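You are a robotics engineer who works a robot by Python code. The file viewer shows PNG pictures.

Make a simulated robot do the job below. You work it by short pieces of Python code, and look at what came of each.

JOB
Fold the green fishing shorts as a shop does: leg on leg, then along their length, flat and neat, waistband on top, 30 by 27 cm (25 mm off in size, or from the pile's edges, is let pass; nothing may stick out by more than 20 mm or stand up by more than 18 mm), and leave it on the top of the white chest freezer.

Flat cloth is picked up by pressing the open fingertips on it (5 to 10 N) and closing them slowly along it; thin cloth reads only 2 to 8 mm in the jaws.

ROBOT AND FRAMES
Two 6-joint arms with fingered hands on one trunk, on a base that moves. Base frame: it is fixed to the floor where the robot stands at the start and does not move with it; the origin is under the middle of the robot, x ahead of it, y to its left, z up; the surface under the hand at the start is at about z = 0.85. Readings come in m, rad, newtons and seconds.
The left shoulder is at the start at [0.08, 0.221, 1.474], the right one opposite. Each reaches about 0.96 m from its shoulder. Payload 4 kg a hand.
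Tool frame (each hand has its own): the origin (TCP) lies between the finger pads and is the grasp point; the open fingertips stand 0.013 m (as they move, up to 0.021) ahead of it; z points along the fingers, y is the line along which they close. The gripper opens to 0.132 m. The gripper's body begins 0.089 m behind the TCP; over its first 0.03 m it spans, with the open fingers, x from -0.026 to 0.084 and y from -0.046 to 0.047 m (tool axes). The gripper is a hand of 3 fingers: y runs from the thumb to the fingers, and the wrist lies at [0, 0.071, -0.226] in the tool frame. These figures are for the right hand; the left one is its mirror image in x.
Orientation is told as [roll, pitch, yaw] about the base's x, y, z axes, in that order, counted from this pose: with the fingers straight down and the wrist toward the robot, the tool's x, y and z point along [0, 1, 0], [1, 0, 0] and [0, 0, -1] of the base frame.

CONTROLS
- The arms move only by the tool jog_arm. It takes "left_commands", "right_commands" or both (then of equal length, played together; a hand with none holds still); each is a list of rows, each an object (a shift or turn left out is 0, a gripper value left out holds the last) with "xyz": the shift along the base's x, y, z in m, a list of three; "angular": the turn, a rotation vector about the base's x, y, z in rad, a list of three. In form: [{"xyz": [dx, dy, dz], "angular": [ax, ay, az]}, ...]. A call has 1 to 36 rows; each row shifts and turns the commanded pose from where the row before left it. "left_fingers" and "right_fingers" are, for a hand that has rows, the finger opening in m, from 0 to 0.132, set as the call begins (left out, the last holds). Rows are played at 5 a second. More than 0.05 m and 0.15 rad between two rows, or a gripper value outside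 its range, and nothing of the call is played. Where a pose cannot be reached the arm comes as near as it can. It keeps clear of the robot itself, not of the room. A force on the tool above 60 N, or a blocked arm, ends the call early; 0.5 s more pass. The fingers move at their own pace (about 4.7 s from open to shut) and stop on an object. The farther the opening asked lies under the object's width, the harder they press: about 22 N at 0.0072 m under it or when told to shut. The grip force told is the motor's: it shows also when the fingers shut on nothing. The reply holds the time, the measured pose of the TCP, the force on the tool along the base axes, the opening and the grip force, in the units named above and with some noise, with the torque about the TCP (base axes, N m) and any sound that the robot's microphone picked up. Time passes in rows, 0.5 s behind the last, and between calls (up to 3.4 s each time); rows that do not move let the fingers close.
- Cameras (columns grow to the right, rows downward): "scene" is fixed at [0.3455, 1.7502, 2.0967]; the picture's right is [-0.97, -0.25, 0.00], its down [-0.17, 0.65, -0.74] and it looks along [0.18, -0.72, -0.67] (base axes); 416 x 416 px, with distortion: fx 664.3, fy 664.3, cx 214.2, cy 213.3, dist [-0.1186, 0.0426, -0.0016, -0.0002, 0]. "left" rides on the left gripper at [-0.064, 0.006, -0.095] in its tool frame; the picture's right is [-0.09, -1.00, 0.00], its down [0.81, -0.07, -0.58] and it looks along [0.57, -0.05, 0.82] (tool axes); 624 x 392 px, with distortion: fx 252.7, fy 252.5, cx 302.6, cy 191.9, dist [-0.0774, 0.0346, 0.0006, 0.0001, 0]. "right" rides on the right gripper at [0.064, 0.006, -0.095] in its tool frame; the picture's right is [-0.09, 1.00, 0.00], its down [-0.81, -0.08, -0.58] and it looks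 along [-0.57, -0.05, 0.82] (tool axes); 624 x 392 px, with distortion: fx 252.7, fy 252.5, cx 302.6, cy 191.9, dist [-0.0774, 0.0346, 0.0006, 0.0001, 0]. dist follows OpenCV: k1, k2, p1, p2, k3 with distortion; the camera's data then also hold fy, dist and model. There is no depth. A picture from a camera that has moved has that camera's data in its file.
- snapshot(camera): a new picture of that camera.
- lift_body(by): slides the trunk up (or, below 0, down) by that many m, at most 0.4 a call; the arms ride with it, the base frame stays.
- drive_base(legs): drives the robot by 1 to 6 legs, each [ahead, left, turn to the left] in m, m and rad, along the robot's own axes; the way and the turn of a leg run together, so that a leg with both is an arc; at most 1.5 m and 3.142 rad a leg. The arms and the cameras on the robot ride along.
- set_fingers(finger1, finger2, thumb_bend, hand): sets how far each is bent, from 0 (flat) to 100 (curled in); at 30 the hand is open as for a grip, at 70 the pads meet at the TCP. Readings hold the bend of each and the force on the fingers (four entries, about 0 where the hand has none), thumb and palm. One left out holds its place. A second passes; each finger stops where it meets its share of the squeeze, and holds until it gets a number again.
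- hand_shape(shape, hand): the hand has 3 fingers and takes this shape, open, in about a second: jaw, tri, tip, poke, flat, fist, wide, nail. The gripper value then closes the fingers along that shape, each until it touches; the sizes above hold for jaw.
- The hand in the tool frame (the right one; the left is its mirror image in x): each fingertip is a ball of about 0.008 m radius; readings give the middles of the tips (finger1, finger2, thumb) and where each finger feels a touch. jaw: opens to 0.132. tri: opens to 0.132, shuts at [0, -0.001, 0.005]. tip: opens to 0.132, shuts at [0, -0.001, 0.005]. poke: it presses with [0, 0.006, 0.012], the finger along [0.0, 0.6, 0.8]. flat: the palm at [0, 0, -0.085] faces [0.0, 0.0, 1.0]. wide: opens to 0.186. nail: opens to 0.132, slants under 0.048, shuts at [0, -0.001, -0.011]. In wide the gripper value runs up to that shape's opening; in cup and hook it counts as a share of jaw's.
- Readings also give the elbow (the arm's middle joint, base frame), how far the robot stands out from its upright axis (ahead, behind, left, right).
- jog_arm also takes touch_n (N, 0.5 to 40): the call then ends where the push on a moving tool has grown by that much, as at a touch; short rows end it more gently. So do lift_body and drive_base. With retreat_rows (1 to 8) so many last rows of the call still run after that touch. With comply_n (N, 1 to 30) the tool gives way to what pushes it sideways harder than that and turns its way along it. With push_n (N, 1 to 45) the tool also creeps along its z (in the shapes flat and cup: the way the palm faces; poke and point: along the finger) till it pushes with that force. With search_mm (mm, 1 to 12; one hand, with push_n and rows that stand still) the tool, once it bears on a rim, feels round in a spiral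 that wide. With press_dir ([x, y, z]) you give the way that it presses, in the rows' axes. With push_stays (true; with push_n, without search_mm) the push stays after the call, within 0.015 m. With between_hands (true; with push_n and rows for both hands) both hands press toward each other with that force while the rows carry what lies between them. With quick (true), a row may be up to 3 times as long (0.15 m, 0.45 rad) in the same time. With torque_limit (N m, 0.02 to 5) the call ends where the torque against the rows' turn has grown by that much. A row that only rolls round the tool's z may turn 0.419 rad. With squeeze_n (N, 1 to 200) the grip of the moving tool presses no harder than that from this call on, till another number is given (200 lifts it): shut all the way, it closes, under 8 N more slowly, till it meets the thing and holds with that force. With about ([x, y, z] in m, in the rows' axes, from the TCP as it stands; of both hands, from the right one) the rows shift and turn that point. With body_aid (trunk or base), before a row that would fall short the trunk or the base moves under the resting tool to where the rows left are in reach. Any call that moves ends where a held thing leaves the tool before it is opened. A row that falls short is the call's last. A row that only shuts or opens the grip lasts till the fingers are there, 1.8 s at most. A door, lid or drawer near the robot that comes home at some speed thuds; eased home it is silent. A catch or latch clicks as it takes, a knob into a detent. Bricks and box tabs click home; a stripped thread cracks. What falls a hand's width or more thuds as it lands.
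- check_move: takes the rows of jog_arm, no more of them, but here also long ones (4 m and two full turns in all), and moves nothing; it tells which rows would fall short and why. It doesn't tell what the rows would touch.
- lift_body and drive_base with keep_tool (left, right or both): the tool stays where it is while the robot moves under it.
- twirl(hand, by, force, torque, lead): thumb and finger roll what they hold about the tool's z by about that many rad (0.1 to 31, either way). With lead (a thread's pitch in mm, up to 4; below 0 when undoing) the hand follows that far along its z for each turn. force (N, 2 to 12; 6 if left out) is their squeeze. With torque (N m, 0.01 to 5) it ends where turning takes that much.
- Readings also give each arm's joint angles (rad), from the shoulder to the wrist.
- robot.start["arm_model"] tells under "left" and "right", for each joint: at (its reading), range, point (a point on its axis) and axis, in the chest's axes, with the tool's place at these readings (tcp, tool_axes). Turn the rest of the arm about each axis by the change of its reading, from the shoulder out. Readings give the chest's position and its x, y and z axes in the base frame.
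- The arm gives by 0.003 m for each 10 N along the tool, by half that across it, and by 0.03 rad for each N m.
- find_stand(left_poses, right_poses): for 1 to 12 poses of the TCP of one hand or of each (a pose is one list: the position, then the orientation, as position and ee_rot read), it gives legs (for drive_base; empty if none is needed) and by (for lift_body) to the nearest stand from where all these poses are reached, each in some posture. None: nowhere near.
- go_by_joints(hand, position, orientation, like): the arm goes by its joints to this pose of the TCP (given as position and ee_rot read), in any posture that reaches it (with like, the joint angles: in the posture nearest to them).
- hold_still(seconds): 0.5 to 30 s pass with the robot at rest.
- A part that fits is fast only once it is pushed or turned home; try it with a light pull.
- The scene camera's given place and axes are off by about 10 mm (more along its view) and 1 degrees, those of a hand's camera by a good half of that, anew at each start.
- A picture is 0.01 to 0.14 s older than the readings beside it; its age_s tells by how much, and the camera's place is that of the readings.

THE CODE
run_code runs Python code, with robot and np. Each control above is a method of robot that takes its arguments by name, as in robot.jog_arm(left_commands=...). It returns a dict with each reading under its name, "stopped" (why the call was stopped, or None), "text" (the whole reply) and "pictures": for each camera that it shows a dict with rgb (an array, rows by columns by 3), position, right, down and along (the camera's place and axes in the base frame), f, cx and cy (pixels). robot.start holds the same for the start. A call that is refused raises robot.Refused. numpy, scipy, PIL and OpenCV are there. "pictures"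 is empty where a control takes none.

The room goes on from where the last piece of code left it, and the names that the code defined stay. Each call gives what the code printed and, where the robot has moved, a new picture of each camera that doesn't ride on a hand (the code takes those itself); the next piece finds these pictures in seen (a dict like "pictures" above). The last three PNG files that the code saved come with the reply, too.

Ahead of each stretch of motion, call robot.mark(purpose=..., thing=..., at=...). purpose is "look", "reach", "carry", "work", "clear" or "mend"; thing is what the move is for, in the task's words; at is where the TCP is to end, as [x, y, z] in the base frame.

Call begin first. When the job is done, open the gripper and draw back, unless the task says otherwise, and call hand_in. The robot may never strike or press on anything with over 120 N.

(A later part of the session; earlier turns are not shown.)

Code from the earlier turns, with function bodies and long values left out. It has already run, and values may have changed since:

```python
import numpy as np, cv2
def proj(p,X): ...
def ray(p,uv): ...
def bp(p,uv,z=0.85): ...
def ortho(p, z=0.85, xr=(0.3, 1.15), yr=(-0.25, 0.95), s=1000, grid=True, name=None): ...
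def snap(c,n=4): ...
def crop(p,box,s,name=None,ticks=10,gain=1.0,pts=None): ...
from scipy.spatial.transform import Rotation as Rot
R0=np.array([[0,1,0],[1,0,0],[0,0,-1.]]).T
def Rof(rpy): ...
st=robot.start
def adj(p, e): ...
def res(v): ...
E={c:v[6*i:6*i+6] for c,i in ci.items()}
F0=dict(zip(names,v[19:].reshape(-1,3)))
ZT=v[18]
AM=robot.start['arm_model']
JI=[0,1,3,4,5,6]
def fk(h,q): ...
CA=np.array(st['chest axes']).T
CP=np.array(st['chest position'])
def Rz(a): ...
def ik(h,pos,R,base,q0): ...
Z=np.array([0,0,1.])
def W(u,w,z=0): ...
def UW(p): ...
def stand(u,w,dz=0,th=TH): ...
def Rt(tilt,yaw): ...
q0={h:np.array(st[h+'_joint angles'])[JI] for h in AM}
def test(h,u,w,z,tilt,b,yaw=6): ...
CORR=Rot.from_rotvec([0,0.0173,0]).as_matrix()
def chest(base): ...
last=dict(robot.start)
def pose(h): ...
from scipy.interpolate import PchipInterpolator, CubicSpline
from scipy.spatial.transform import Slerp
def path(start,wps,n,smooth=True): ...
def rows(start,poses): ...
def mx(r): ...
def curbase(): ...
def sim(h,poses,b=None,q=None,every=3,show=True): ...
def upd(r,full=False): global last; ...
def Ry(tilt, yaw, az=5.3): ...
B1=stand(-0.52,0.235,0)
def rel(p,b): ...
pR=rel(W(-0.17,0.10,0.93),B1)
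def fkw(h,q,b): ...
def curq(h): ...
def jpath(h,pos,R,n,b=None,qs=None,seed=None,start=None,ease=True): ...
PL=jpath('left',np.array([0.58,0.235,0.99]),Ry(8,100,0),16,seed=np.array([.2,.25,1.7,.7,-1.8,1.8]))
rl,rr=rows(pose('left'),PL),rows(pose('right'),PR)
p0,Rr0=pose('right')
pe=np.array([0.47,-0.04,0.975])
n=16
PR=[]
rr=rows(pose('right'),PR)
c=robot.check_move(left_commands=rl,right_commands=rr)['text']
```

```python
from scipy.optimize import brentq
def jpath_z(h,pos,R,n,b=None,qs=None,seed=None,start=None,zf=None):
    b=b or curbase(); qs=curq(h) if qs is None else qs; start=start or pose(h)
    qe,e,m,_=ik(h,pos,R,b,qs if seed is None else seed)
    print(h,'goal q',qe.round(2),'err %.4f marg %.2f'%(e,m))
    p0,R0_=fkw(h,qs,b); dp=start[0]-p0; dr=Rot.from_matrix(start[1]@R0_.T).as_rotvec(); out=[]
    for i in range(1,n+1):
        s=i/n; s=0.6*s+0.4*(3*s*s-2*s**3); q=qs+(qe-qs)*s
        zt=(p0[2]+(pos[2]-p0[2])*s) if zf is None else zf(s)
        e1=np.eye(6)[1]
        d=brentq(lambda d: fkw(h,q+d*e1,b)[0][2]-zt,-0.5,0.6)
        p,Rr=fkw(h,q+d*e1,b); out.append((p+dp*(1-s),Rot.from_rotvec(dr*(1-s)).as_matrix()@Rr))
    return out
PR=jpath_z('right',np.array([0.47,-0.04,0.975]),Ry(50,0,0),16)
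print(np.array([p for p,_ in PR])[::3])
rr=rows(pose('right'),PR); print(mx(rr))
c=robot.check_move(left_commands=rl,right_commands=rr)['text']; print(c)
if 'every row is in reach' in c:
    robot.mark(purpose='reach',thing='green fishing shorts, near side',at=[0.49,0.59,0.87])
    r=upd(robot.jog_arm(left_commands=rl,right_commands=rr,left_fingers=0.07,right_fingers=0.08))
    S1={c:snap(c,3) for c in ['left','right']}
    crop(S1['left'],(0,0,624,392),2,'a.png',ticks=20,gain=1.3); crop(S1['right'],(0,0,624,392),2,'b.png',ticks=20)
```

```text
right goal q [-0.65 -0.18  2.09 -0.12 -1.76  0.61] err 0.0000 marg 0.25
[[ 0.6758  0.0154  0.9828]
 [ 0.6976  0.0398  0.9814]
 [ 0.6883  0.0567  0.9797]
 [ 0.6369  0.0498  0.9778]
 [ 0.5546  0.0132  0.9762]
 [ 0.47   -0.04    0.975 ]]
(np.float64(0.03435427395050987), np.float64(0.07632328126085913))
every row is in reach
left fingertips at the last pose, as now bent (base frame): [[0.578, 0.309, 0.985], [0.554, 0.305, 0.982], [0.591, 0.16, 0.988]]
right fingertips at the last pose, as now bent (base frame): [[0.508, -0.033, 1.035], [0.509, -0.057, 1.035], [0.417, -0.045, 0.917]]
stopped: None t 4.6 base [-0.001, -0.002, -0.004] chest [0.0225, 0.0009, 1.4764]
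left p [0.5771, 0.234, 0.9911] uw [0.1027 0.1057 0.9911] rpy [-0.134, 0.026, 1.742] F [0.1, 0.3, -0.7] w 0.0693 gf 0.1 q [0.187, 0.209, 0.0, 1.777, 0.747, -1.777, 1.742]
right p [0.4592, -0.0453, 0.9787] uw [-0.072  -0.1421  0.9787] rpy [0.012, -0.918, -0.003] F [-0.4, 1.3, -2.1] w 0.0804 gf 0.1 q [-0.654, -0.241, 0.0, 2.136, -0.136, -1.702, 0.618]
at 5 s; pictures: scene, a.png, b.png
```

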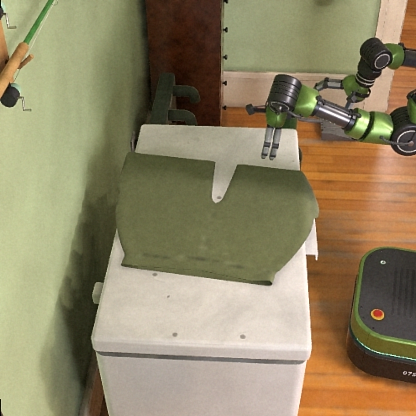

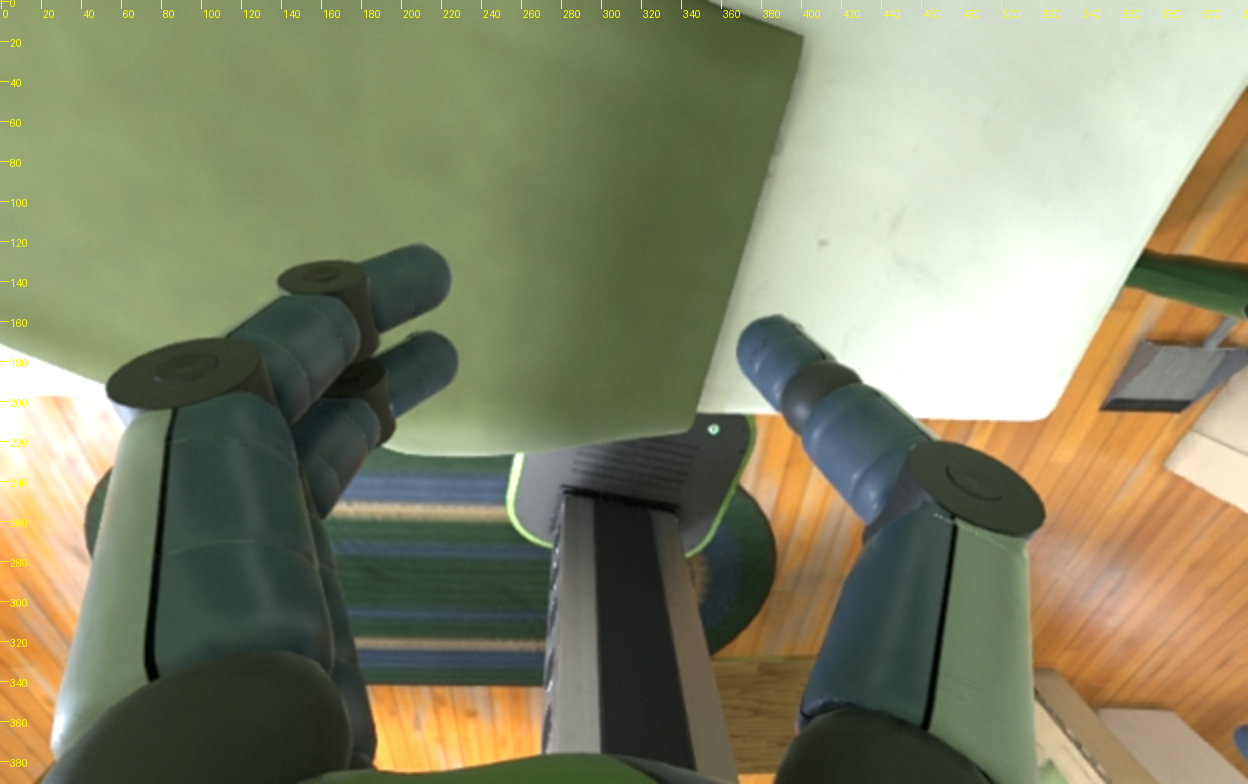

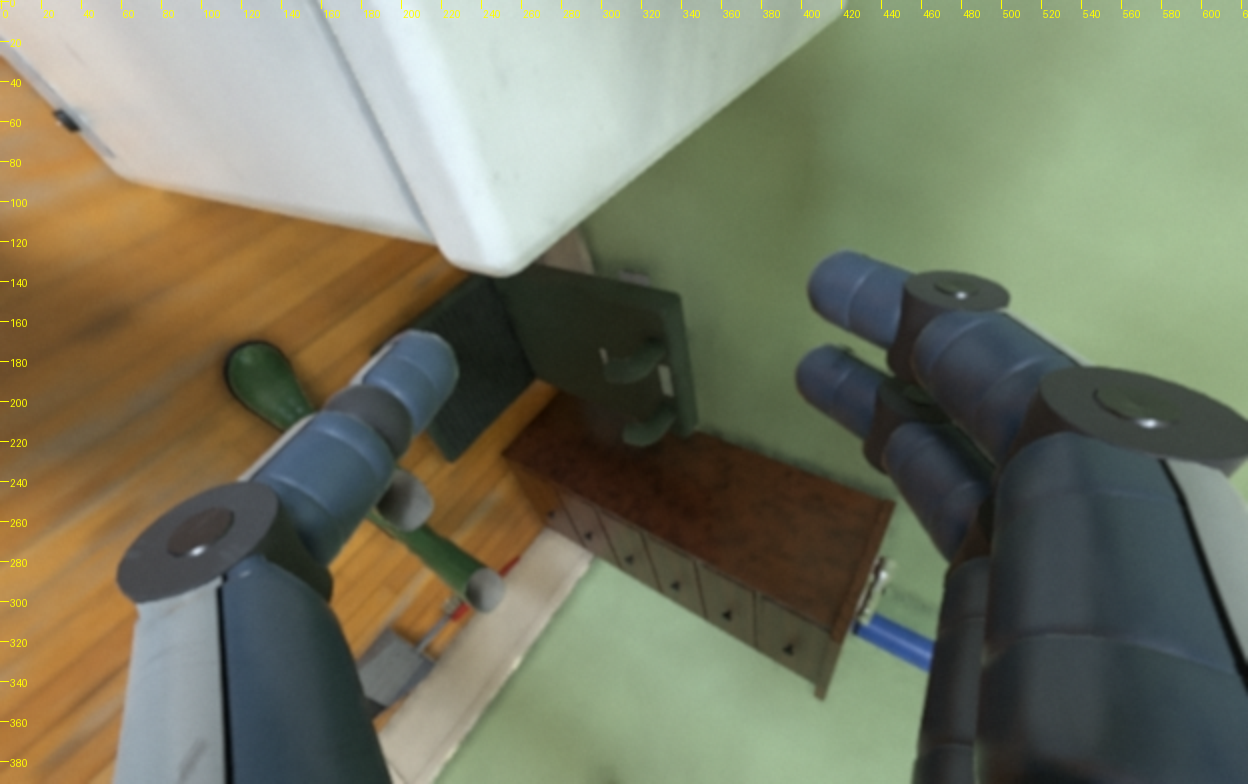

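```python
ortho(adj(S1['left'],E['left']),z=0.0,xr=(-1.2,0.5),yr=(-0.8,1.4),s=500,name='a.png')
ortho(adj(S1['left'],E['left']),z=ZT,xr=(0.3,0.8),yr=(-0.15,0.6),s=1500,name='b.png')
r=robot.snapshot(camera='scene'); print(r.keys())
print(last['text'])
```

```text
dict_keys(['stopped', 'text', 'taken', 'pictures'])
time_s: 4.6
left_position: [0.5771, 0.234, 0.9911]
left_ee_rot: [-0.134, 0.026, 1.742]
left_force: [0.1, 0.3, -0.7]
left_ft_torque: [-0.05, 0.03, 0.0]
left_grip_width: 0.0693
left_finger_force: 0.1
left_shape: jaw
left_bend: [49.0, 49.0, 49.0]
left_finger forces: [0.0, 0.0, 0.0, 0.0, 0.1, 0.0]
left_fingertips: [[-0.0119, 0.0427, 0.0063], [0.0122, 0.0431, 0.0059], [-0.0005, -0.0436, 0.004]]
left_joint angles: [0.187, 0.209, 0.0, 1.777, 0.747, -1.777, 1.742]
left_elbow: [0.193, 0.242, 1.116]
right_position: [0.4592, -0.0453, 0.9787]
right_ee_rot: [0.012, -0.918, -0.003]
right_force: [-0.4, 1.3, -2.1]
right_ft_torque: [-0.09, -0.3, -0.21]
right_grip_width: 0.0804
right_finger_force: 0.1
right_shape: jaw
right_bend: [46.0, 46.0, 45.0]
right_finger forces: [0.0, 0.0, 0.0, 0.0, 0.1, 0.0]
right_fingertips: [[0.0121, 0.0473, 0.0065], [-0.0121, 0.0467, 0.0064], [0.0002, -0.0493, 0.005]]
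right_joint angles: [-0.654, -0.241, 0.0, 2.136, -0.136, -1.702, 0.618]
right_elbow: [0.038, -0.253, 1.101]
left joints allow a turn about the tool's z of: [0.349, -1.222]
right joints allow a turn about the tool's z of: [2.094, -3.84]
trunk travel left (down, up): [-0.727, 0.113]
robot x, y, heading: [-0.001, -0.002, -0.004]
stands out: [0.65, 0.29, 0.36, 0.33]
chest position: [0.0225, 0.0009, 1.4764]
chest axes: [[0.9999, -0.0001, -0.0152], [0.0001, 1.0, -0.0006], [0.0152, 0.0006, 0.9999]]
at 5 s; pictures: a.png, b.png
```

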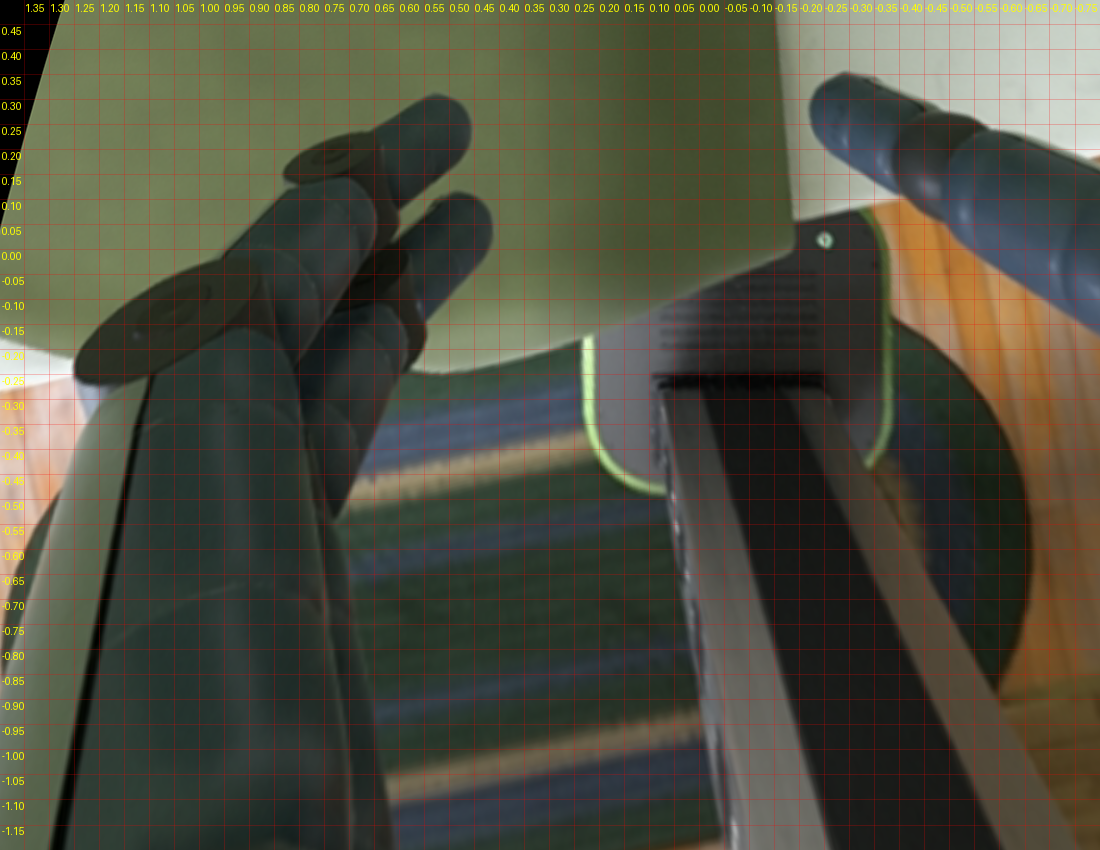

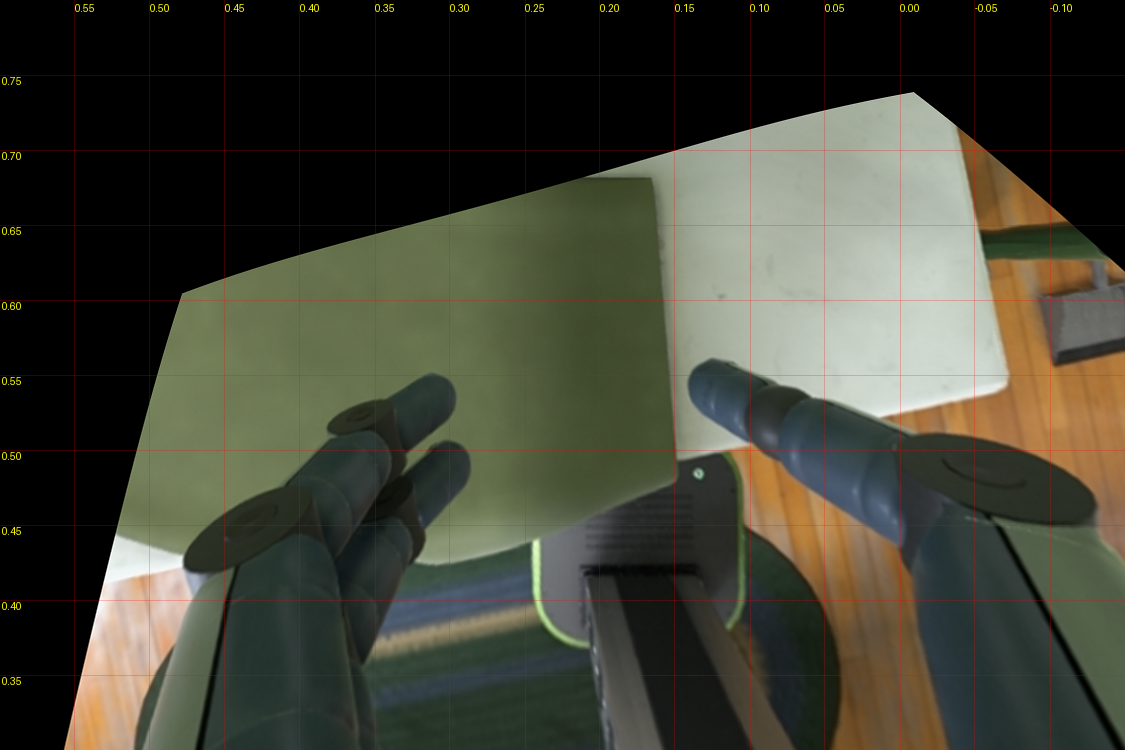

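```python
def drive_to(b,**kw):
    x,y,th=last['robot x, y, heading']; d=Rz(-th)@np.array([b[0]-x,b[1]-y,0]); dth=b[2]-th
    # a leg is an arc: undo its bending
    if abs(dth)>1e-4:
        s,c=np.sin(dth)/dth,(1-np.cos(dth))/dth; d[:2]=np.linalg.solve([[s,-c],[c,s]],d[:2])
    print('leg',d[:2],dth)
    return upd(robot.drive_base(legs=[[float(d[0]),float(d[1]),float(dth)]],**kw))
B1=stand(-0.52,0.245)
robot.mark(purpose='reach',thing='green fishing shorts, near side',at=[0.49,0.59,0.87])
r=drive_to(B1)
S2={c:snap(c,3) for c in ['left','right']}
crop(S2['left'],(0,0,624,392),2,'a.png',ticks=20,gain=1.3); crop(S2['right'],(0,0,624,392),2,'b.png',ticks=20)
```

```text
leg [-0.0345  0.2449] 0.21867549799530256
stopped: None t 7.3 base [-0.0615, 0.2379, 0.222] chest [-0.0385, 0.2467, 1.4764]
left p [0.4508, 0.5964, 0.9908] uw [0.0565 0.4867 0.9908] rpy [-0.134, 0.024, 1.963] F [-0.7, 0.2, -0.7] w 0.0693 gf 0.1 q [0.187, 0.209, 0.0, 1.775, 0.747, -1.777, 1.742]
right p [0.3972, 0.2986, 0.9788] uw [-0.0593  0.2071  0.9788] rpy [0.014, -0.918, 0.218] F [-0.5, 1.5, -2.3] w 0.0804 gf 0.0 q [-0.654, -0.241, 0.0, 2.138, -0.136, -1.702, 0.62]
at 7 s; pictures: scene, a.png, b.png
```

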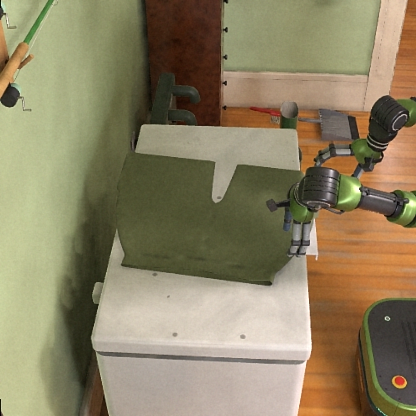

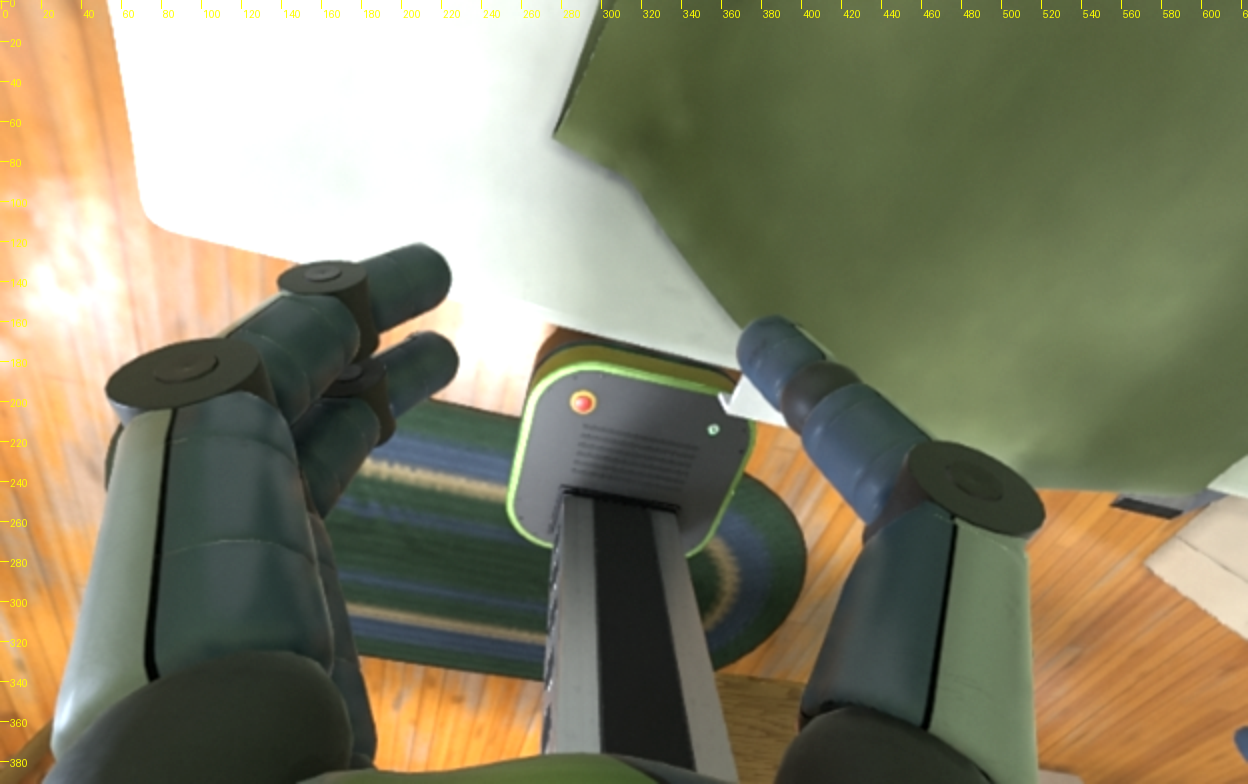

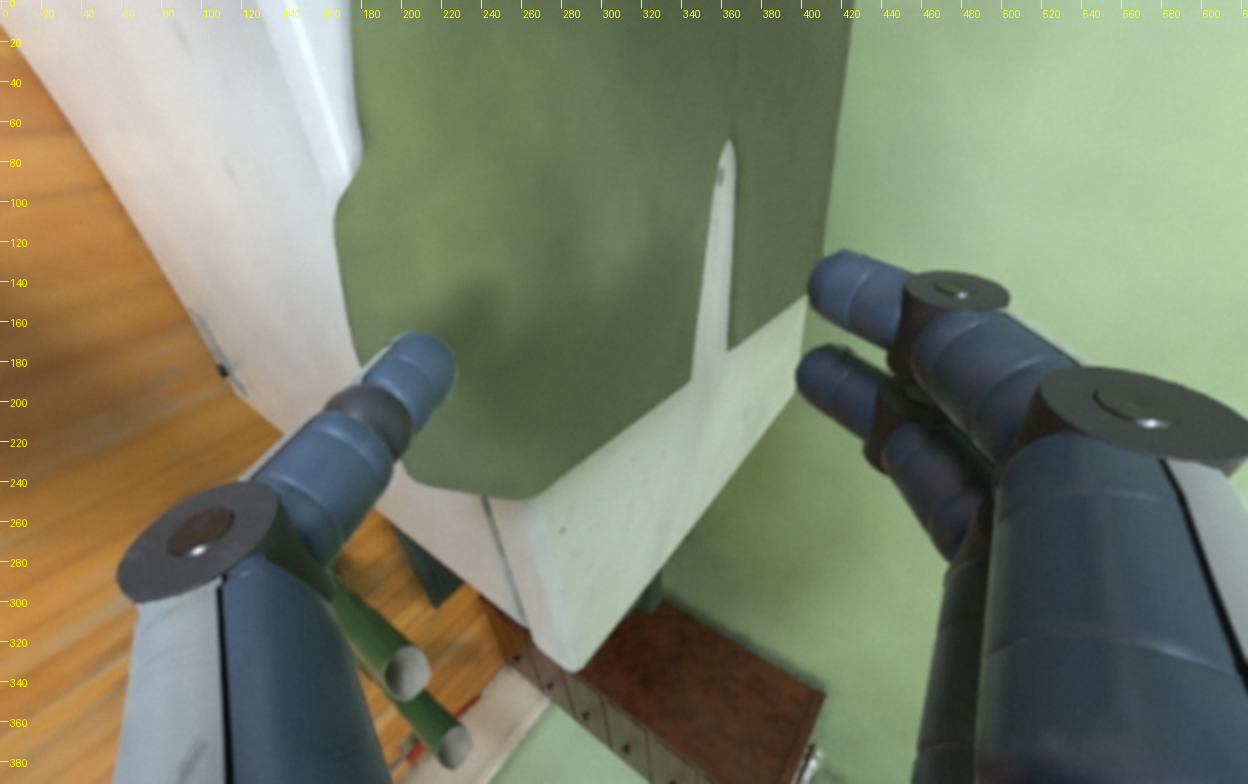

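```python
rc=adj(S2['right'],E['right']); lc=adj(S2['left'],E['left'])
crop(S2['right'],(140,60,400,280),5,'a.png',ticks=10,gain=1.2)
A=np.array([np.cos(np.radians(5.2)),np.sin(np.radians(5.2)),0]); Lv=np.array([-A[1],A[0],0])
def bplane(p,uv,P0,n):
    d=ray(p,uv); t=((P0-p['position'])@n)/(d@n); return p['position']+d*t[:,None]
uv=[(345,189),(320,208),(290,231),(268,247),(255,249),(240,247),(220,244),(207,241),(201,232)]
print(UW(bplane(rc,uv,F0['nih'],Lv)))
print('spot A',bp(rc,[(359.5,87)],ZT),F0['A'], 'nih',bp(rc,[(345,189)],.853))
print('waist corner',bp(lc,[(276,68),(316,93),(300,10)],.854), UW(bp(lc,[(276,68),(316,93)],.854)))
ortho(lc,z=.854,xr=(0.3,0.65),yr=(0.4,0.8),s=2500,name='b.png')
print(UW(rc['position']))
```

```text
[[ 0.1896  0.0158  0.8494]
 [ 0.1122  0.0255  0.85  ]
 [ 0.0406  0.0344  0.851 ]
 [-0.0005  0.0395  0.8504]
 [-0.0129  0.041   0.8403]
 [-0.0219  0.0422  0.8225]
 [-0.0339  0.0437  0.7975]
 [-0.0408  0.0445  0.7788]
 [-0.0349  0.0438  0.7552]]
spot A [[0.6944 0.3333 0.8479]] [0.6971 0.327  0.848 ] nih [[0.674  0.1681 0.853 ]]
waist corner [[0.4811 0.631  0.854 ]
 [0.479  0.5894 0.854 ]
 [0.5297 0.6326 0.854 ]] [[0.0935 0.514  0.854 ]
 [0.0826 0.4738 0.854 ]]
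[-0.1348  0.2666  1.0375]
at 7 s; pictures: a.png, b.png
```

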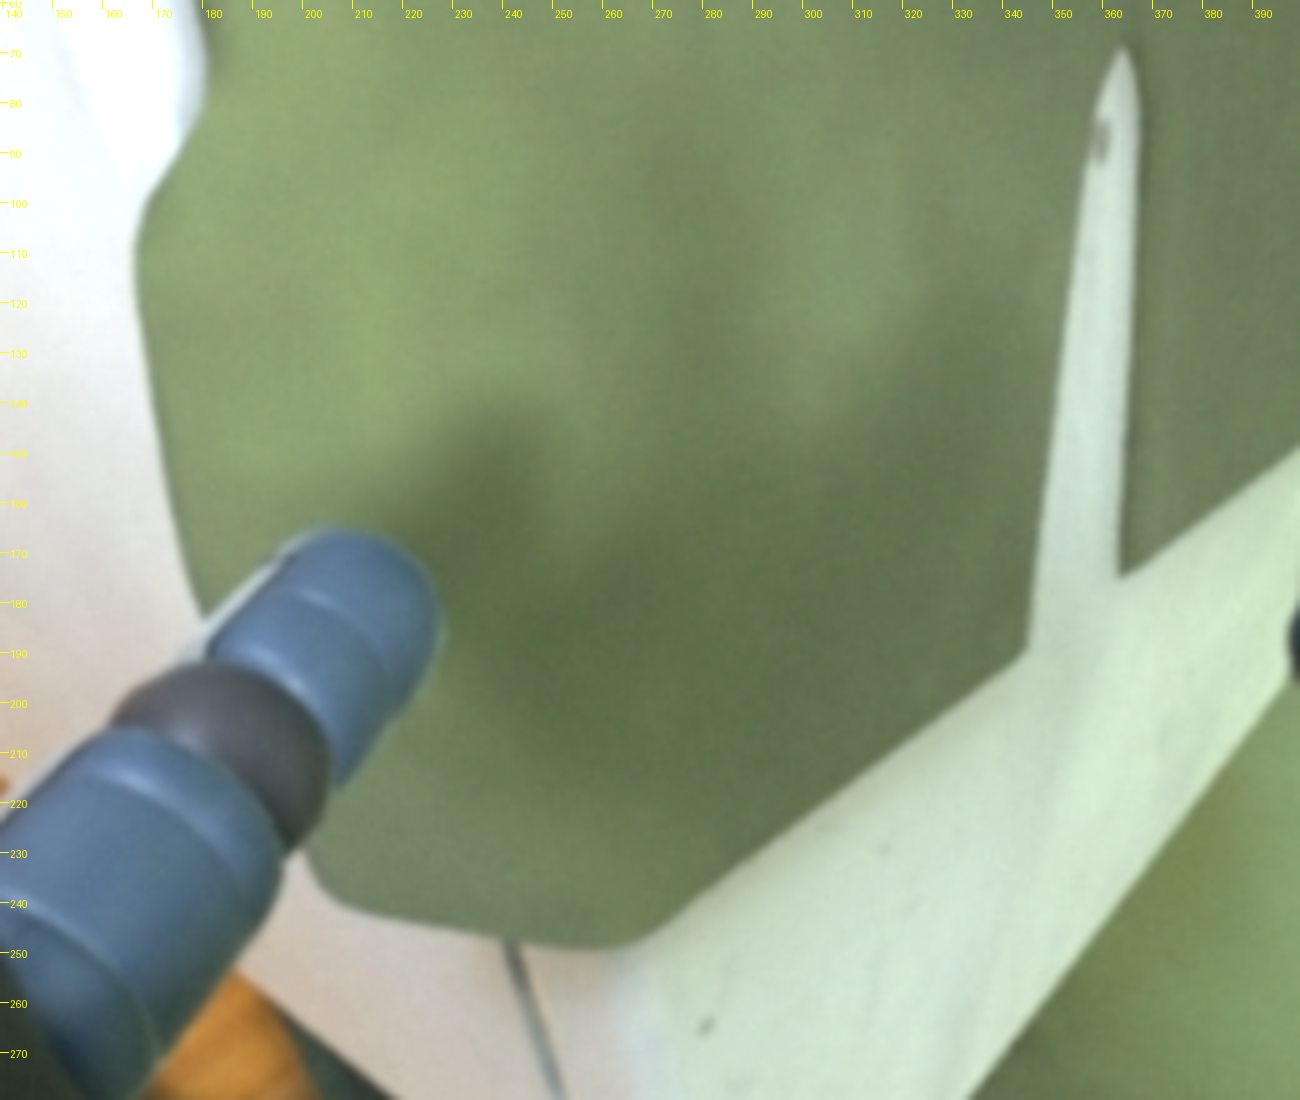

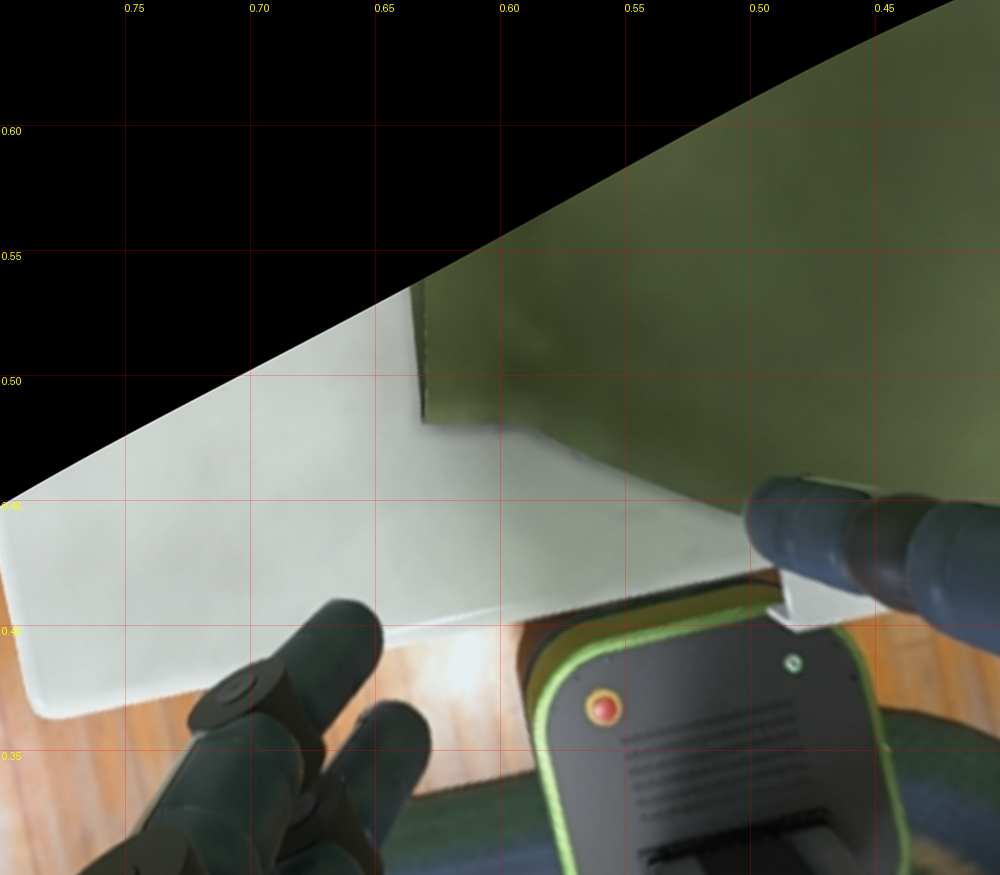

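```python
def toolpts(h,p,uv,x=0.0):
    P0,Rr=pose(h); X=bplane(p,uv,P0+Rr[:,0]*x,Rr[:,0]); return (X-P0)@Rr
print('thumb tip, dip',toolpts('right',rc,[(207,185),(185,209)]),'pip',toolpts('right',rc,[(100,267)],0.012))
print('finger1 tip',toolpts('right',rc,[(424,144)],0.012),'dip,pip',toolpts('right',rc,[(479,145),(570,205)],0.023))
def Rh(tilt,az,roll=0): return Rt(tilt,az)@Rot.from_euler('z',np.radians(roll)).as_matrix()
b=curbase(); print(b, UW(np.array([b[0],b[1],0])))
for tilt,az in [(90,40),(100,40),(105,40),(105,50),(110,45)]:
    R_=Rh(tilt,az); th_=W(-0.02,0.07,0.755); p=th_-R_@np.array([0,-0.049,0.005])
    q,e,m,pts=ik('right',p,R_,b,np.array([-.5,-.3,1.2,-1.3,-.6,1.6])); print(tilt,az,UW(p),q.round(2),'%.3f %.2f'%(e,m),UW(pts[2]),UW(pts[4]))
q,e,m,pts=ik('left',np.array([0.497,0.606,0.866]),Ry(0,172),b,np.array([0,.2,1.5,0.2,-.9,2.7])); print(q,e,m)
```

```text
thumb tip, dip [[ 0.     -0.0517  0.0046]
 [-0.     -0.0556 -0.0132]] pip [[ 0.012  -0.0596 -0.0527]]
finger1 tip [[0.012  0.0477 0.0049]] dip,pip [[ 0.023   0.0536 -0.021 ]
 [ 0.023   0.0554 -0.0525]]
(-0.0615, 0.2379, 0.222, np.float64(0.00029999999999996696)) [-0.5204  0.2455  0.    ]
90 40 [-0.0244  0.0677  0.804 ] [ 0.31 -0.24  1.22 -1.94  0.63  1.45] 0.000 0.91 [-0.4701  0.0413  1.1023] [-0.2241 -0.0372  0.8748]
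100 40 [-0.0319  0.0638  0.8024] [ 0.37 -0.17  0.98 -1.5   0.71  0.97] 0.000 0.94 [-0.4428  0.0342  1.0989] [-0.2394 -0.0453  0.8329]
105 40 [-0.0355  0.0619  0.801 ] [-0.28 -0.28  1.09 -2.86 -0.3   2.84] 0.101 0.00 [-0.4855  0.0062  1.1051] [-0.2796  0.0678  0.8365]
105 50 [-0.0339  0.0593  0.801 ] [ 0.5   0.    0.7  -1.55  0.98  0.78] 0.000 0.66 [-0.3849  0.0066  1.0992] [-0.2207 -0.0852  0.8111]
110 45 [-0.0381  0.0584  0.7993] [-0.4  -0.21  0.85 -2.86 -0.58  3.  ] 0.131 0.00 [-0.4564  0.0096  1.1004] [-0.3     0.0795  0.802 ]
[ 0.0871  0.2196  1.4116  0.3407 -0.9938  2.598 ] 8.23008364986154e-05 0.4040136709629385
at 7 s; pictures: none, as the robot has not moved
```

```python
RG=Rh(110,42); thumbR=np.array([0,-0.039,0.005])
th_pre=W(-0.075,0.042,0.735); pR_pre=th_pre-RG@thumbR
DZ=-0.10
print(UW(pR_pre))
PR=jpath('right',pR_pre-Z*DZ,RG,24,seed=np.array([.3,-.3,1.2,1.4,-.8,-1.8]))
PL=jpath_z('left',np.array([0.497,0.606,0.905-DZ]),Ry(0,172),24,seed=np.array([0,.2,1.5,0.2,-.9,2.7]))
for (p,R_),(p2,R2) in list(zip(PR,PL))[::2]+[(PR[-1],PL[-1])]: print(UW(p),'thumb',UW(p+R_@thumbR),'z',R_[:,2].round(2),' L',UW(p2))
rl,rr=rows(pose('left'),PL),rows(pose('right'),PR); print(mx(rl),mx(rr))
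print(robot.check_move(left_commands=rl,right_commands=rr)['text'])
```

```text
[-0.0907  0.0331  0.7699]
right goal q [ 0.71 -0.3   1.19  1.51 -1.1  -2.18] err 0.0000 marg 0.82
left goal q [ 0.09  0.27  1.76  0.29 -1.37  2.73] err 0.0000 marg 0.27
[-0.0588  0.2085  0.9654] thumb [-0.0796  0.2079  0.9321] z [ 0.74  0.23 -0.63]  L [0.0577 0.4878 0.9912]
[-0.0598  0.2115  0.9361] thumb [-0.0826  0.2096  0.9041] z [ 0.66  0.33 -0.68]  L [0.0605 0.4901 0.9921]
[-0.0636  0.2142  0.9076] thumb [-0.0879  0.2118  0.8768] z [ 0.56  0.45 -0.69]  L [0.0636 0.4923 0.9932]
[-0.0689  0.2156  0.8849] thumb [-0.0938  0.2139  0.8545] z [ 0.46  0.59 -0.66]  L [0.0671 0.494  0.9945]
[-0.0733  0.2138  0.8713] thumb [-0.0976  0.2141  0.8403] z [ 0.39  0.72 -0.57]  L [0.0708 0.4952 0.9958]
[-0.0749  0.2057  0.8671] thumb [-0.097   0.2096  0.8348] z [ 0.36  0.83 -0.43]  L [0.0747 0.4956 0.9972]
[-0.0737  0.1893  0.8697] thumb [-0.0917  0.1976  0.8357] z [ 0.38  0.89 -0.25]  L [0.0791 0.4952 0.9986]
[-0.0717  0.1645  0.875 ] thumb [-0.0838  0.177   0.8397] z [ 0.43  0.9  -0.07]  L [0.0837 0.4941 1.    ]
[-0.0714  0.1336  0.8793] thumb [-0.0762  0.1488  0.8433] z [0.5  0.86 0.08]  L [0.0885 0.4926 1.0013]
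[-0.0742  0.1008  0.8803] thumb [-0.0714  0.1163  0.8443] z [0.57 0.8  0.2 ]  L [0.0933 0.4907 1.0026]
[-0.0798  0.0699  0.8779] thumb [-0.0706  0.0836  0.8422] z [0.63 0.73 0.28]  L [0.0979 0.4888 1.0037]
[-0.087   0.0438  0.8729] thumb [-0.073   0.0544  0.8377] z [0.68 0.66 0.33]  L [0.102  0.487  1.0046]
[-0.0906  0.0331  0.87  ] thumb [-0.075   0.042   0.8351] z [0.7  0.63 0.34]  L [0.1037 0.4862 1.005 ]
(np.float64(0.0026628966895792805), np.float64(0.053158955231655904)) (np.float64(0.016502316589872546), np.float64(0.09956932379943442))
every row is in reach
left fingertips at the last pose, as now bent (base frame): [[0.456, 0.624, 0.999], [0.453, 0.601, 0.999], [0.54, 0.6, 1.001]]
right fingertips at the last pose, as now bent (base frame): [[0.388, 0.124, 0.917], [0.404, 0.106, 0.917], [0.42, 0.137, 0.826]]
at 7 s; pictures: scene
```

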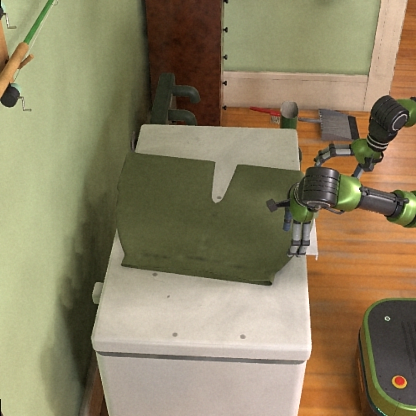

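```python
PR=path(pose('right'),[(0.5,W(-0.095,0.11,0.935),Rh(78,36)),(1,pR_pre-Z*DZ,RG)],20)
PL=jpath_z('left',np.array([0.497,0.606,0.905-DZ]),Ry(0,172),20,seed=np.array([0,.2,1.5,0.2,-.9,2.7]))
qe=sim('right',PR,every=2)
rl,rr=rows(pose('left'),PL),rows(pose('right'),PR); print(mx(rl),mx(rr))
c=robot.check_move(left_commands=rl,right_commands=rr)['text']; print(c)
```

```text
left goal q [ 0.09  0.27  1.76  0.29 -1.37  2.73] err 0.0000 marg 0.27
right 0 [-0.065  0.196  0.975] q [-0.65 -0.3   2.16 -0.15 -1.62  0.58] err 0.000 marg 0.39 elb [-0.48 -0.02  1.11] wr [-0.21  0.19  1.16]
right 2 [-0.074  0.176  0.968] q [-0.58 -0.42  2.18 -0.14 -1.42  0.46] err 0.000 marg 0.38 elb [-0.52 -0.04  1.12] wr [-0.23  0.15  1.14]
right 4 [-0.082  0.156  0.959] q [-0.48 -0.52  2.18 -0.11 -1.2   0.29] err 0.000 marg 0.39 elb [-0.56 -0.05  1.13] wr [-0.25  0.11  1.12]
right 6 [-0.088  0.137  0.95 ] q [-0.33 -0.6   2.14 -0.01 -0.99  0.05] err 0.000 marg 0.43 elb [-0.59 -0.03  1.15] wr [-0.27  0.08  1.09]
right 8 [-0.093  0.119  0.94 ] q [-0.12 -0.63  2.07  0.2  -0.83 -0.33] err 0.000 marg 0.49 elb [-0.61  0.    1.15] wr [-0.28  0.04  1.07]
right 10 [-0.097  0.102  0.93 ] q [ 0.09 -0.64  1.98  0.5  -0.74 -0.78] err 0.000 marg 0.51 elb [-0.61  0.04  1.15] wr [-0.29  0.01  1.03]
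right 12 [-0.098  0.085  0.918] q [ 0.3  -0.61  1.86  0.84 -0.74 -1.23] err 0.000 marg 0.54 elb [-0.6   0.08  1.15] wr [-0.3  -0.01  1.  ]
right 14 [-0.098  0.069  0.905] q [ 0.47 -0.55  1.71  1.11 -0.83 -1.6 ] err 0.000 marg 0.60 elb [-0.57  0.1   1.14] wr [-0.3  -0.03  0.96]
right 16 [-0.096  0.054  0.892] q [ 0.61 -0.47  1.53  1.3  -0.94 -1.87] err 0.000 marg 0.68 elb [-0.53  0.1   1.12] wr [-0.3  -0.06  0.92]
right 18 [-0.093  0.04   0.877] q [ 0.69 -0.36  1.32  1.44 -1.04 -2.08] err 0.000 marg 0.79 elb [-0.5   0.09  1.11] wr [-0.3  -0.08  0.88]
right 19 [-0.091  0.033  0.87 ] q [ 0.71 -0.3   1.19  1.51 -1.1  -2.18] err 0.000 marg 0.82 elb [-0.48  0.07  1.11] wr [-0.3  -0.08  0.86]
(np.float64(0.003193736915611826), np.float64(0.06379870637698816)) (np.float64(0.012401871027117364), np.float64(0.0593145561456956))
right hand would fall short: row 13, 14, 15, 16, 17, 18, 19, 20 (row 13: the arm would meet the robot's body; short by 0.01 m and 0.052 rad; another posture of the arm reaches the last pose; with body_aid the robot looks for a place from which the rows are in reach)
left fingertips at the last pose, as now bent (base frame): [[0.456, 0.624, 0.999], [0.453, 0.601, 0.999], [0.541, 0.601, 1.001]]
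right fingertips at the last pose, as now bent (base frame): [[0.388, 0.124, 0.917], [0.404, 0.106, 0.917], [0.42, 0.136, 0.826]]
at 7 s; pictures: scene
```

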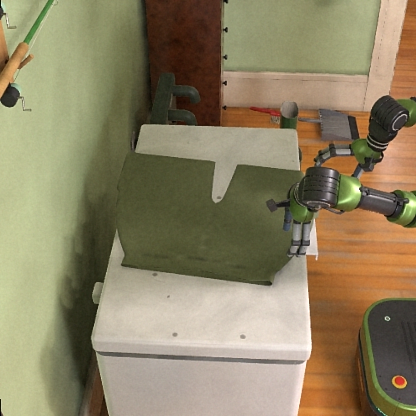

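```python
for mid in [(W(-0.09,0.125,0.895),Rh(78,38)),(W(-0.085,0.14,0.89),Rh(75,42)),(W(-0.085,0.12,0.885),Rh(80,42))]:
    PR=path(pose('right'),[(0.5,)+mid,(1,pR_pre-Z*DZ,RG)],20)
    rr=rows(pose('right'),PR)
    c=robot.check_move(left_commands=rl,right_commands=rr)['text']; print(c.split('\n')[0])
    if 'every row' in c: break
qe=sim('right',PR,every=2)
for (p,R_) in PR[::2]: print(UW(p),'thumb',UW(p+R_@thumbR))
```

```text
right hand would fall short: row 14, 15, 16, 17, 18, 19, 20 (row 14: the arm would meet the robot's body; short by 0.01 m and 0.052 rad; another posture of the arm reaches the last pose; with body_aid the robot looks for a place from which the rows are in reach)
right hand would fall short: row 14, 15, 16, 17, 18, 19, 20 (row 14: the arm would meet the robot's body; short by 0.005 m and 0.035 rad; another posture of the arm reaches the last pose; with body_aid the robot looks for a place from which the rows are in reach)
right hand would fall short: row 13, 14, 15, 16, 17, 18, 19, 20 (row 13: the arm would meet the robot's body; short by 0.009 m and 0.052 rad; another posture of the arm reaches the last pose; with body_aid the robot looks for a place from which the rows are in reach)
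right 0 [-0.063  0.198  0.966] q [-0.64 -0.3   2.13 -0.14 -1.58  0.57] err 0.000 marg 0.43 elb [-0.48 -0.02  1.11] wr [-0.21  0.19  1.15]
right 2 [-0.069  0.181  0.941] q [-0.57 -0.41  2.09 -0.13 -1.32  0.42] err 0.000 marg 0.47 elb [-0.52 -0.04  1.12] wr [-0.23  0.15  1.11]
right 4 [-0.074  0.163  0.918] q [-0.45 -0.5   2.03 -0.07 -1.06  0.21] err 0.000 marg 0.53 elb [-0.55 -0.04  1.13] wr [-0.24  0.11  1.07]
right 6 [-0.079  0.146  0.901] q [-0.28 -0.54  1.95  0.09 -0.84 -0.12] err 0.000 marg 0.61 elb [-0.57 -0.02  1.14] wr [-0.26  0.07  1.04]
right 8 [-0.083  0.129  0.889] q [-0.05 -0.55  1.86  0.39 -0.72 -0.62] err 0.000 marg 0.60 elb [-0.58  0.02  1.14] wr [-0.26  0.03  1.01]
right 10 [-0.087  0.111  0.882] q [ 0.15 -0.54  1.77  0.7  -0.7  -1.09] err 0.000 marg 0.61 elb [-0.58  0.05  1.14] wr [-0.27  0.    0.98]
right 12 [-0.089  0.094  0.878] q [ 0.31 -0.52  1.66  0.98 -0.73 -1.44] err 0.000 marg 0.64 elb [-0.56  0.07  1.13] wr [-0.28 -0.02  0.95]
right 14 [-0.091  0.077  0.874] q [ 0.46 -0.47  1.55  1.19 -0.82 -1.73] err 0.000 marg 0.68 elb [-0.54  0.08  1.13] wr [-0.29 -0.04  0.93]
right 16 [-0.091  0.059  0.872] q [ 0.58 -0.41  1.42  1.35 -0.93 -1.95] err 0.000 marg 0.74 elb [-0.52  0.09  1.12] wr [-0.3  -0.06  0.9 ]
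right 18 [-0.091  0.042  0.87 ] q [ 0.68 -0.34  1.27  1.46 -1.04 -2.11] err 0.000 marg 0.81 elb [-0.49  0.08  1.11] wr [-0.3  -0.08  0.87]
right 19 [-0.091  0.033  0.87 ] q [ 0.71 -0.3   1.19  1.51 -1.1  -2.18] err 0.000 marg 0.82 elb [-0.48  0.07  1.11] wr [-0.3  -0.08  0.86]
[-0.0627  0.1984  0.9656] thumb [-0.0808  0.1979  0.9307]
[-0.0689  0.1809  0.9406] thumb [-0.0836  0.1796  0.9041]
[-0.0743  0.1634  0.9185] thumb [-0.0853  0.1618  0.8808]
[-0.0789  0.146   0.9007] thumb [-0.0862  0.1444  0.8621]
[-0.0831  0.1286  0.8885] thumb [-0.0866  0.1274  0.8494]
[-0.0867  0.1114  0.8825] thumb [-0.0865  0.1115  0.8432]
[-0.0893  0.094   0.8779] thumb [-0.0855  0.0961  0.8388]
[-0.0907  0.0766  0.8742] thumb [-0.0834  0.0808  0.8358]
[-0.0913  0.0592  0.8716] thumb [-0.0805  0.0653  0.8342]
[-0.091   0.0418  0.8701] thumb [-0.077   0.0498  0.8343]
at 7 s; pictures: scene
```

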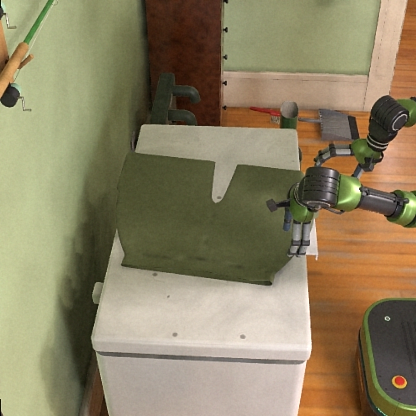

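```python
ok=False
for mid in [(W(-0.085,0.15,0.905),Rh(75,55)),(W(-0.085,0.14,0.90),Rh(80,58)),(W(-0.085,0.15,0.90),Rh(80,65))]:
    PR=path(pose('right'),[(0.5,)+mid,(1,pR_pre-Z*DZ,RG)],20)
    rr=rows(pose('right'),PR)
    c=robot.check_move(left_commands=rl,right_commands=rr)['text']; print(c.split('\n')[0])
    if 'every row' in c: ok=True;break
qe=sim('right',PR,every=2)
for (p,R_) in PR[::2]: print(UW(p),'thumb',UW(p+R_@thumbR))
if ok:
    robot.mark(purpose='reach',thing='near hem corner and near waist corner of the shorts',at=[float(x) for x in W(-0.035,0.065,0.82)])
    r=upd(robot.jog_arm(left_commands=rl,right_commands=rr,left_fingers=0.038,right_fingers=0.06))
    S3={c:snap(c,3) for c in ['left','right']}
    crop(S3['left'],(0,0,624,392),2,'a.png',ticks=20,gain=1.3); crop(S3['right'],(0,0,624,392),2,'b.png',ticks=20)
```

```text
right hand would fall short: row 13, 14, 15, 16, 17, 18, 19, 20 (row 13: the arm would meet the robot's body; short by 0.004 m and 0.017 rad; another posture of the arm reaches the last pose; with body_aid the robot looks for a place from which the rows are in reach)
right hand would fall short: row 12, 13, 14, 15, 16, 17, 18, 19, 20 (row 12: the arm would meet the robot's body; short by 0.01 m and 0.052 rad; another posture of the arm reaches the last pose; with body_aid the robot looks for a place from which the rows are in reach)
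right hand would fall short: row 12, 13, 14, 15, 16, 17, 18, 19, 20 (row 12: the arm would meet the robot's body; short by 0.006 m and 0.035 rad; another posture of the arm reaches the last pose; with body_aid the robot looks for a place from which the rows are in reach)
right 0 [-0.063  0.204  0.969] q [-0.63 -0.3   2.14 -0.12 -1.58  0.52] err 0.000 marg 0.43 elb [-0.48 -0.02  1.11] wr [-0.21  0.18  1.16]
right 2 [-0.069  0.196  0.949] q [-0.52 -0.41  2.12 -0.05 -1.33  0.26] err 0.000 marg 0.45 elb [-0.52 -0.03  1.12] wr [-0.22  0.14  1.12]
right 4 [-0.074  0.185  0.932] q [-0.35 -0.48  2.06  0.11 -1.12 -0.12] err 0.000 marg 0.50 elb [-0.55 -0.02  1.13] wr [-0.23  0.1   1.09]
right 6 [-0.079  0.172  0.917] q [-0.12 -0.49  1.97  0.36 -1.02 -0.63] err 0.000 marg 0.59 elb [-0.56  0.01  1.13] wr [-0.23  0.05  1.05]
right 8 [-0.083  0.158  0.905] q [ 0.11 -0.45  1.85  0.61 -1.06 -1.14] err 0.000 marg 0.70 elb [-0.55  0.04  1.12] wr [-0.22  0.    1.02]
right 10 [-0.087  0.142  0.896] q [ 0.25 -0.42  1.75  0.78 -1.07 -1.43] err 0.000 marg 0.73 elb [-0.54  0.05  1.12] wr [-0.22 -0.02  0.99]
right 12 [-0.089  0.122  0.887] q [ 0.35 -0.43  1.65  0.95 -1.   -1.61] err 0.000 marg 0.72 elb [-0.53  0.07  1.12] wr [-0.25 -0.04  0.96]
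right 14 [-0.091  0.1    0.88 ] q [ 0.46 -0.42  1.54  1.13 -0.99 -1.8 ] err 0.000 marg 0.74 elb [-0.52  0.08  1.12] wr [-0.27 -0.05  0.93]
right 16 [-0.091  0.075  0.875] q [ 0.57 -0.38  1.41  1.29 -1.01 -1.97] err 0.000 marg 0.77 elb [-0.51  0.08  1.11] wr [-0.28 -0.06  0.9 ]
right 18 [-0.091  0.048  0.871] q [ 0.67 -0.33  1.27  1.44 -1.07 -2.12] err 0.000 marg 0.82 elb [-0.49  0.08  1.11] wr [-0.29 -0.08  0.87]
right 19 [-0.091  0.033  0.87 ] q [ 0.71 -0.3   1.19  1.51 -1.1  -2.18] err 0.000 marg 0.82 elb [-0.48  0.07  1.11] wr [-0.3  -0.08  0.86]
[-0.0628  0.204   0.9686] thumb [-0.0809  0.2031  0.9338]
[-0.069   0.1957  0.9494] thumb [-0.0837  0.1934  0.9129]
[-0.0745  0.1849  0.9319] thumb [-0.0854  0.182   0.8943]
[-0.0792  0.1721  0.9169] thumb [-0.0861  0.1692  0.8783]
[-0.0832  0.1577  0.9048] thumb [-0.0862  0.1556  0.8657]
[-0.0866  0.1417  0.8957] thumb [-0.0862  0.1416  0.8564]
[-0.089   0.1225  0.8875] thumb [-0.0854  0.125   0.8484]
[-0.0905  0.1001  0.8802] thumb [-0.0835  0.1049  0.8418]
[-0.0912  0.075   0.8745] thumb [-0.0807  0.0817  0.8372]
[-0.091   0.0475  0.8708] thumb [-0.0771  0.0558  0.835 ]
at 7 s; pictures: scene
```

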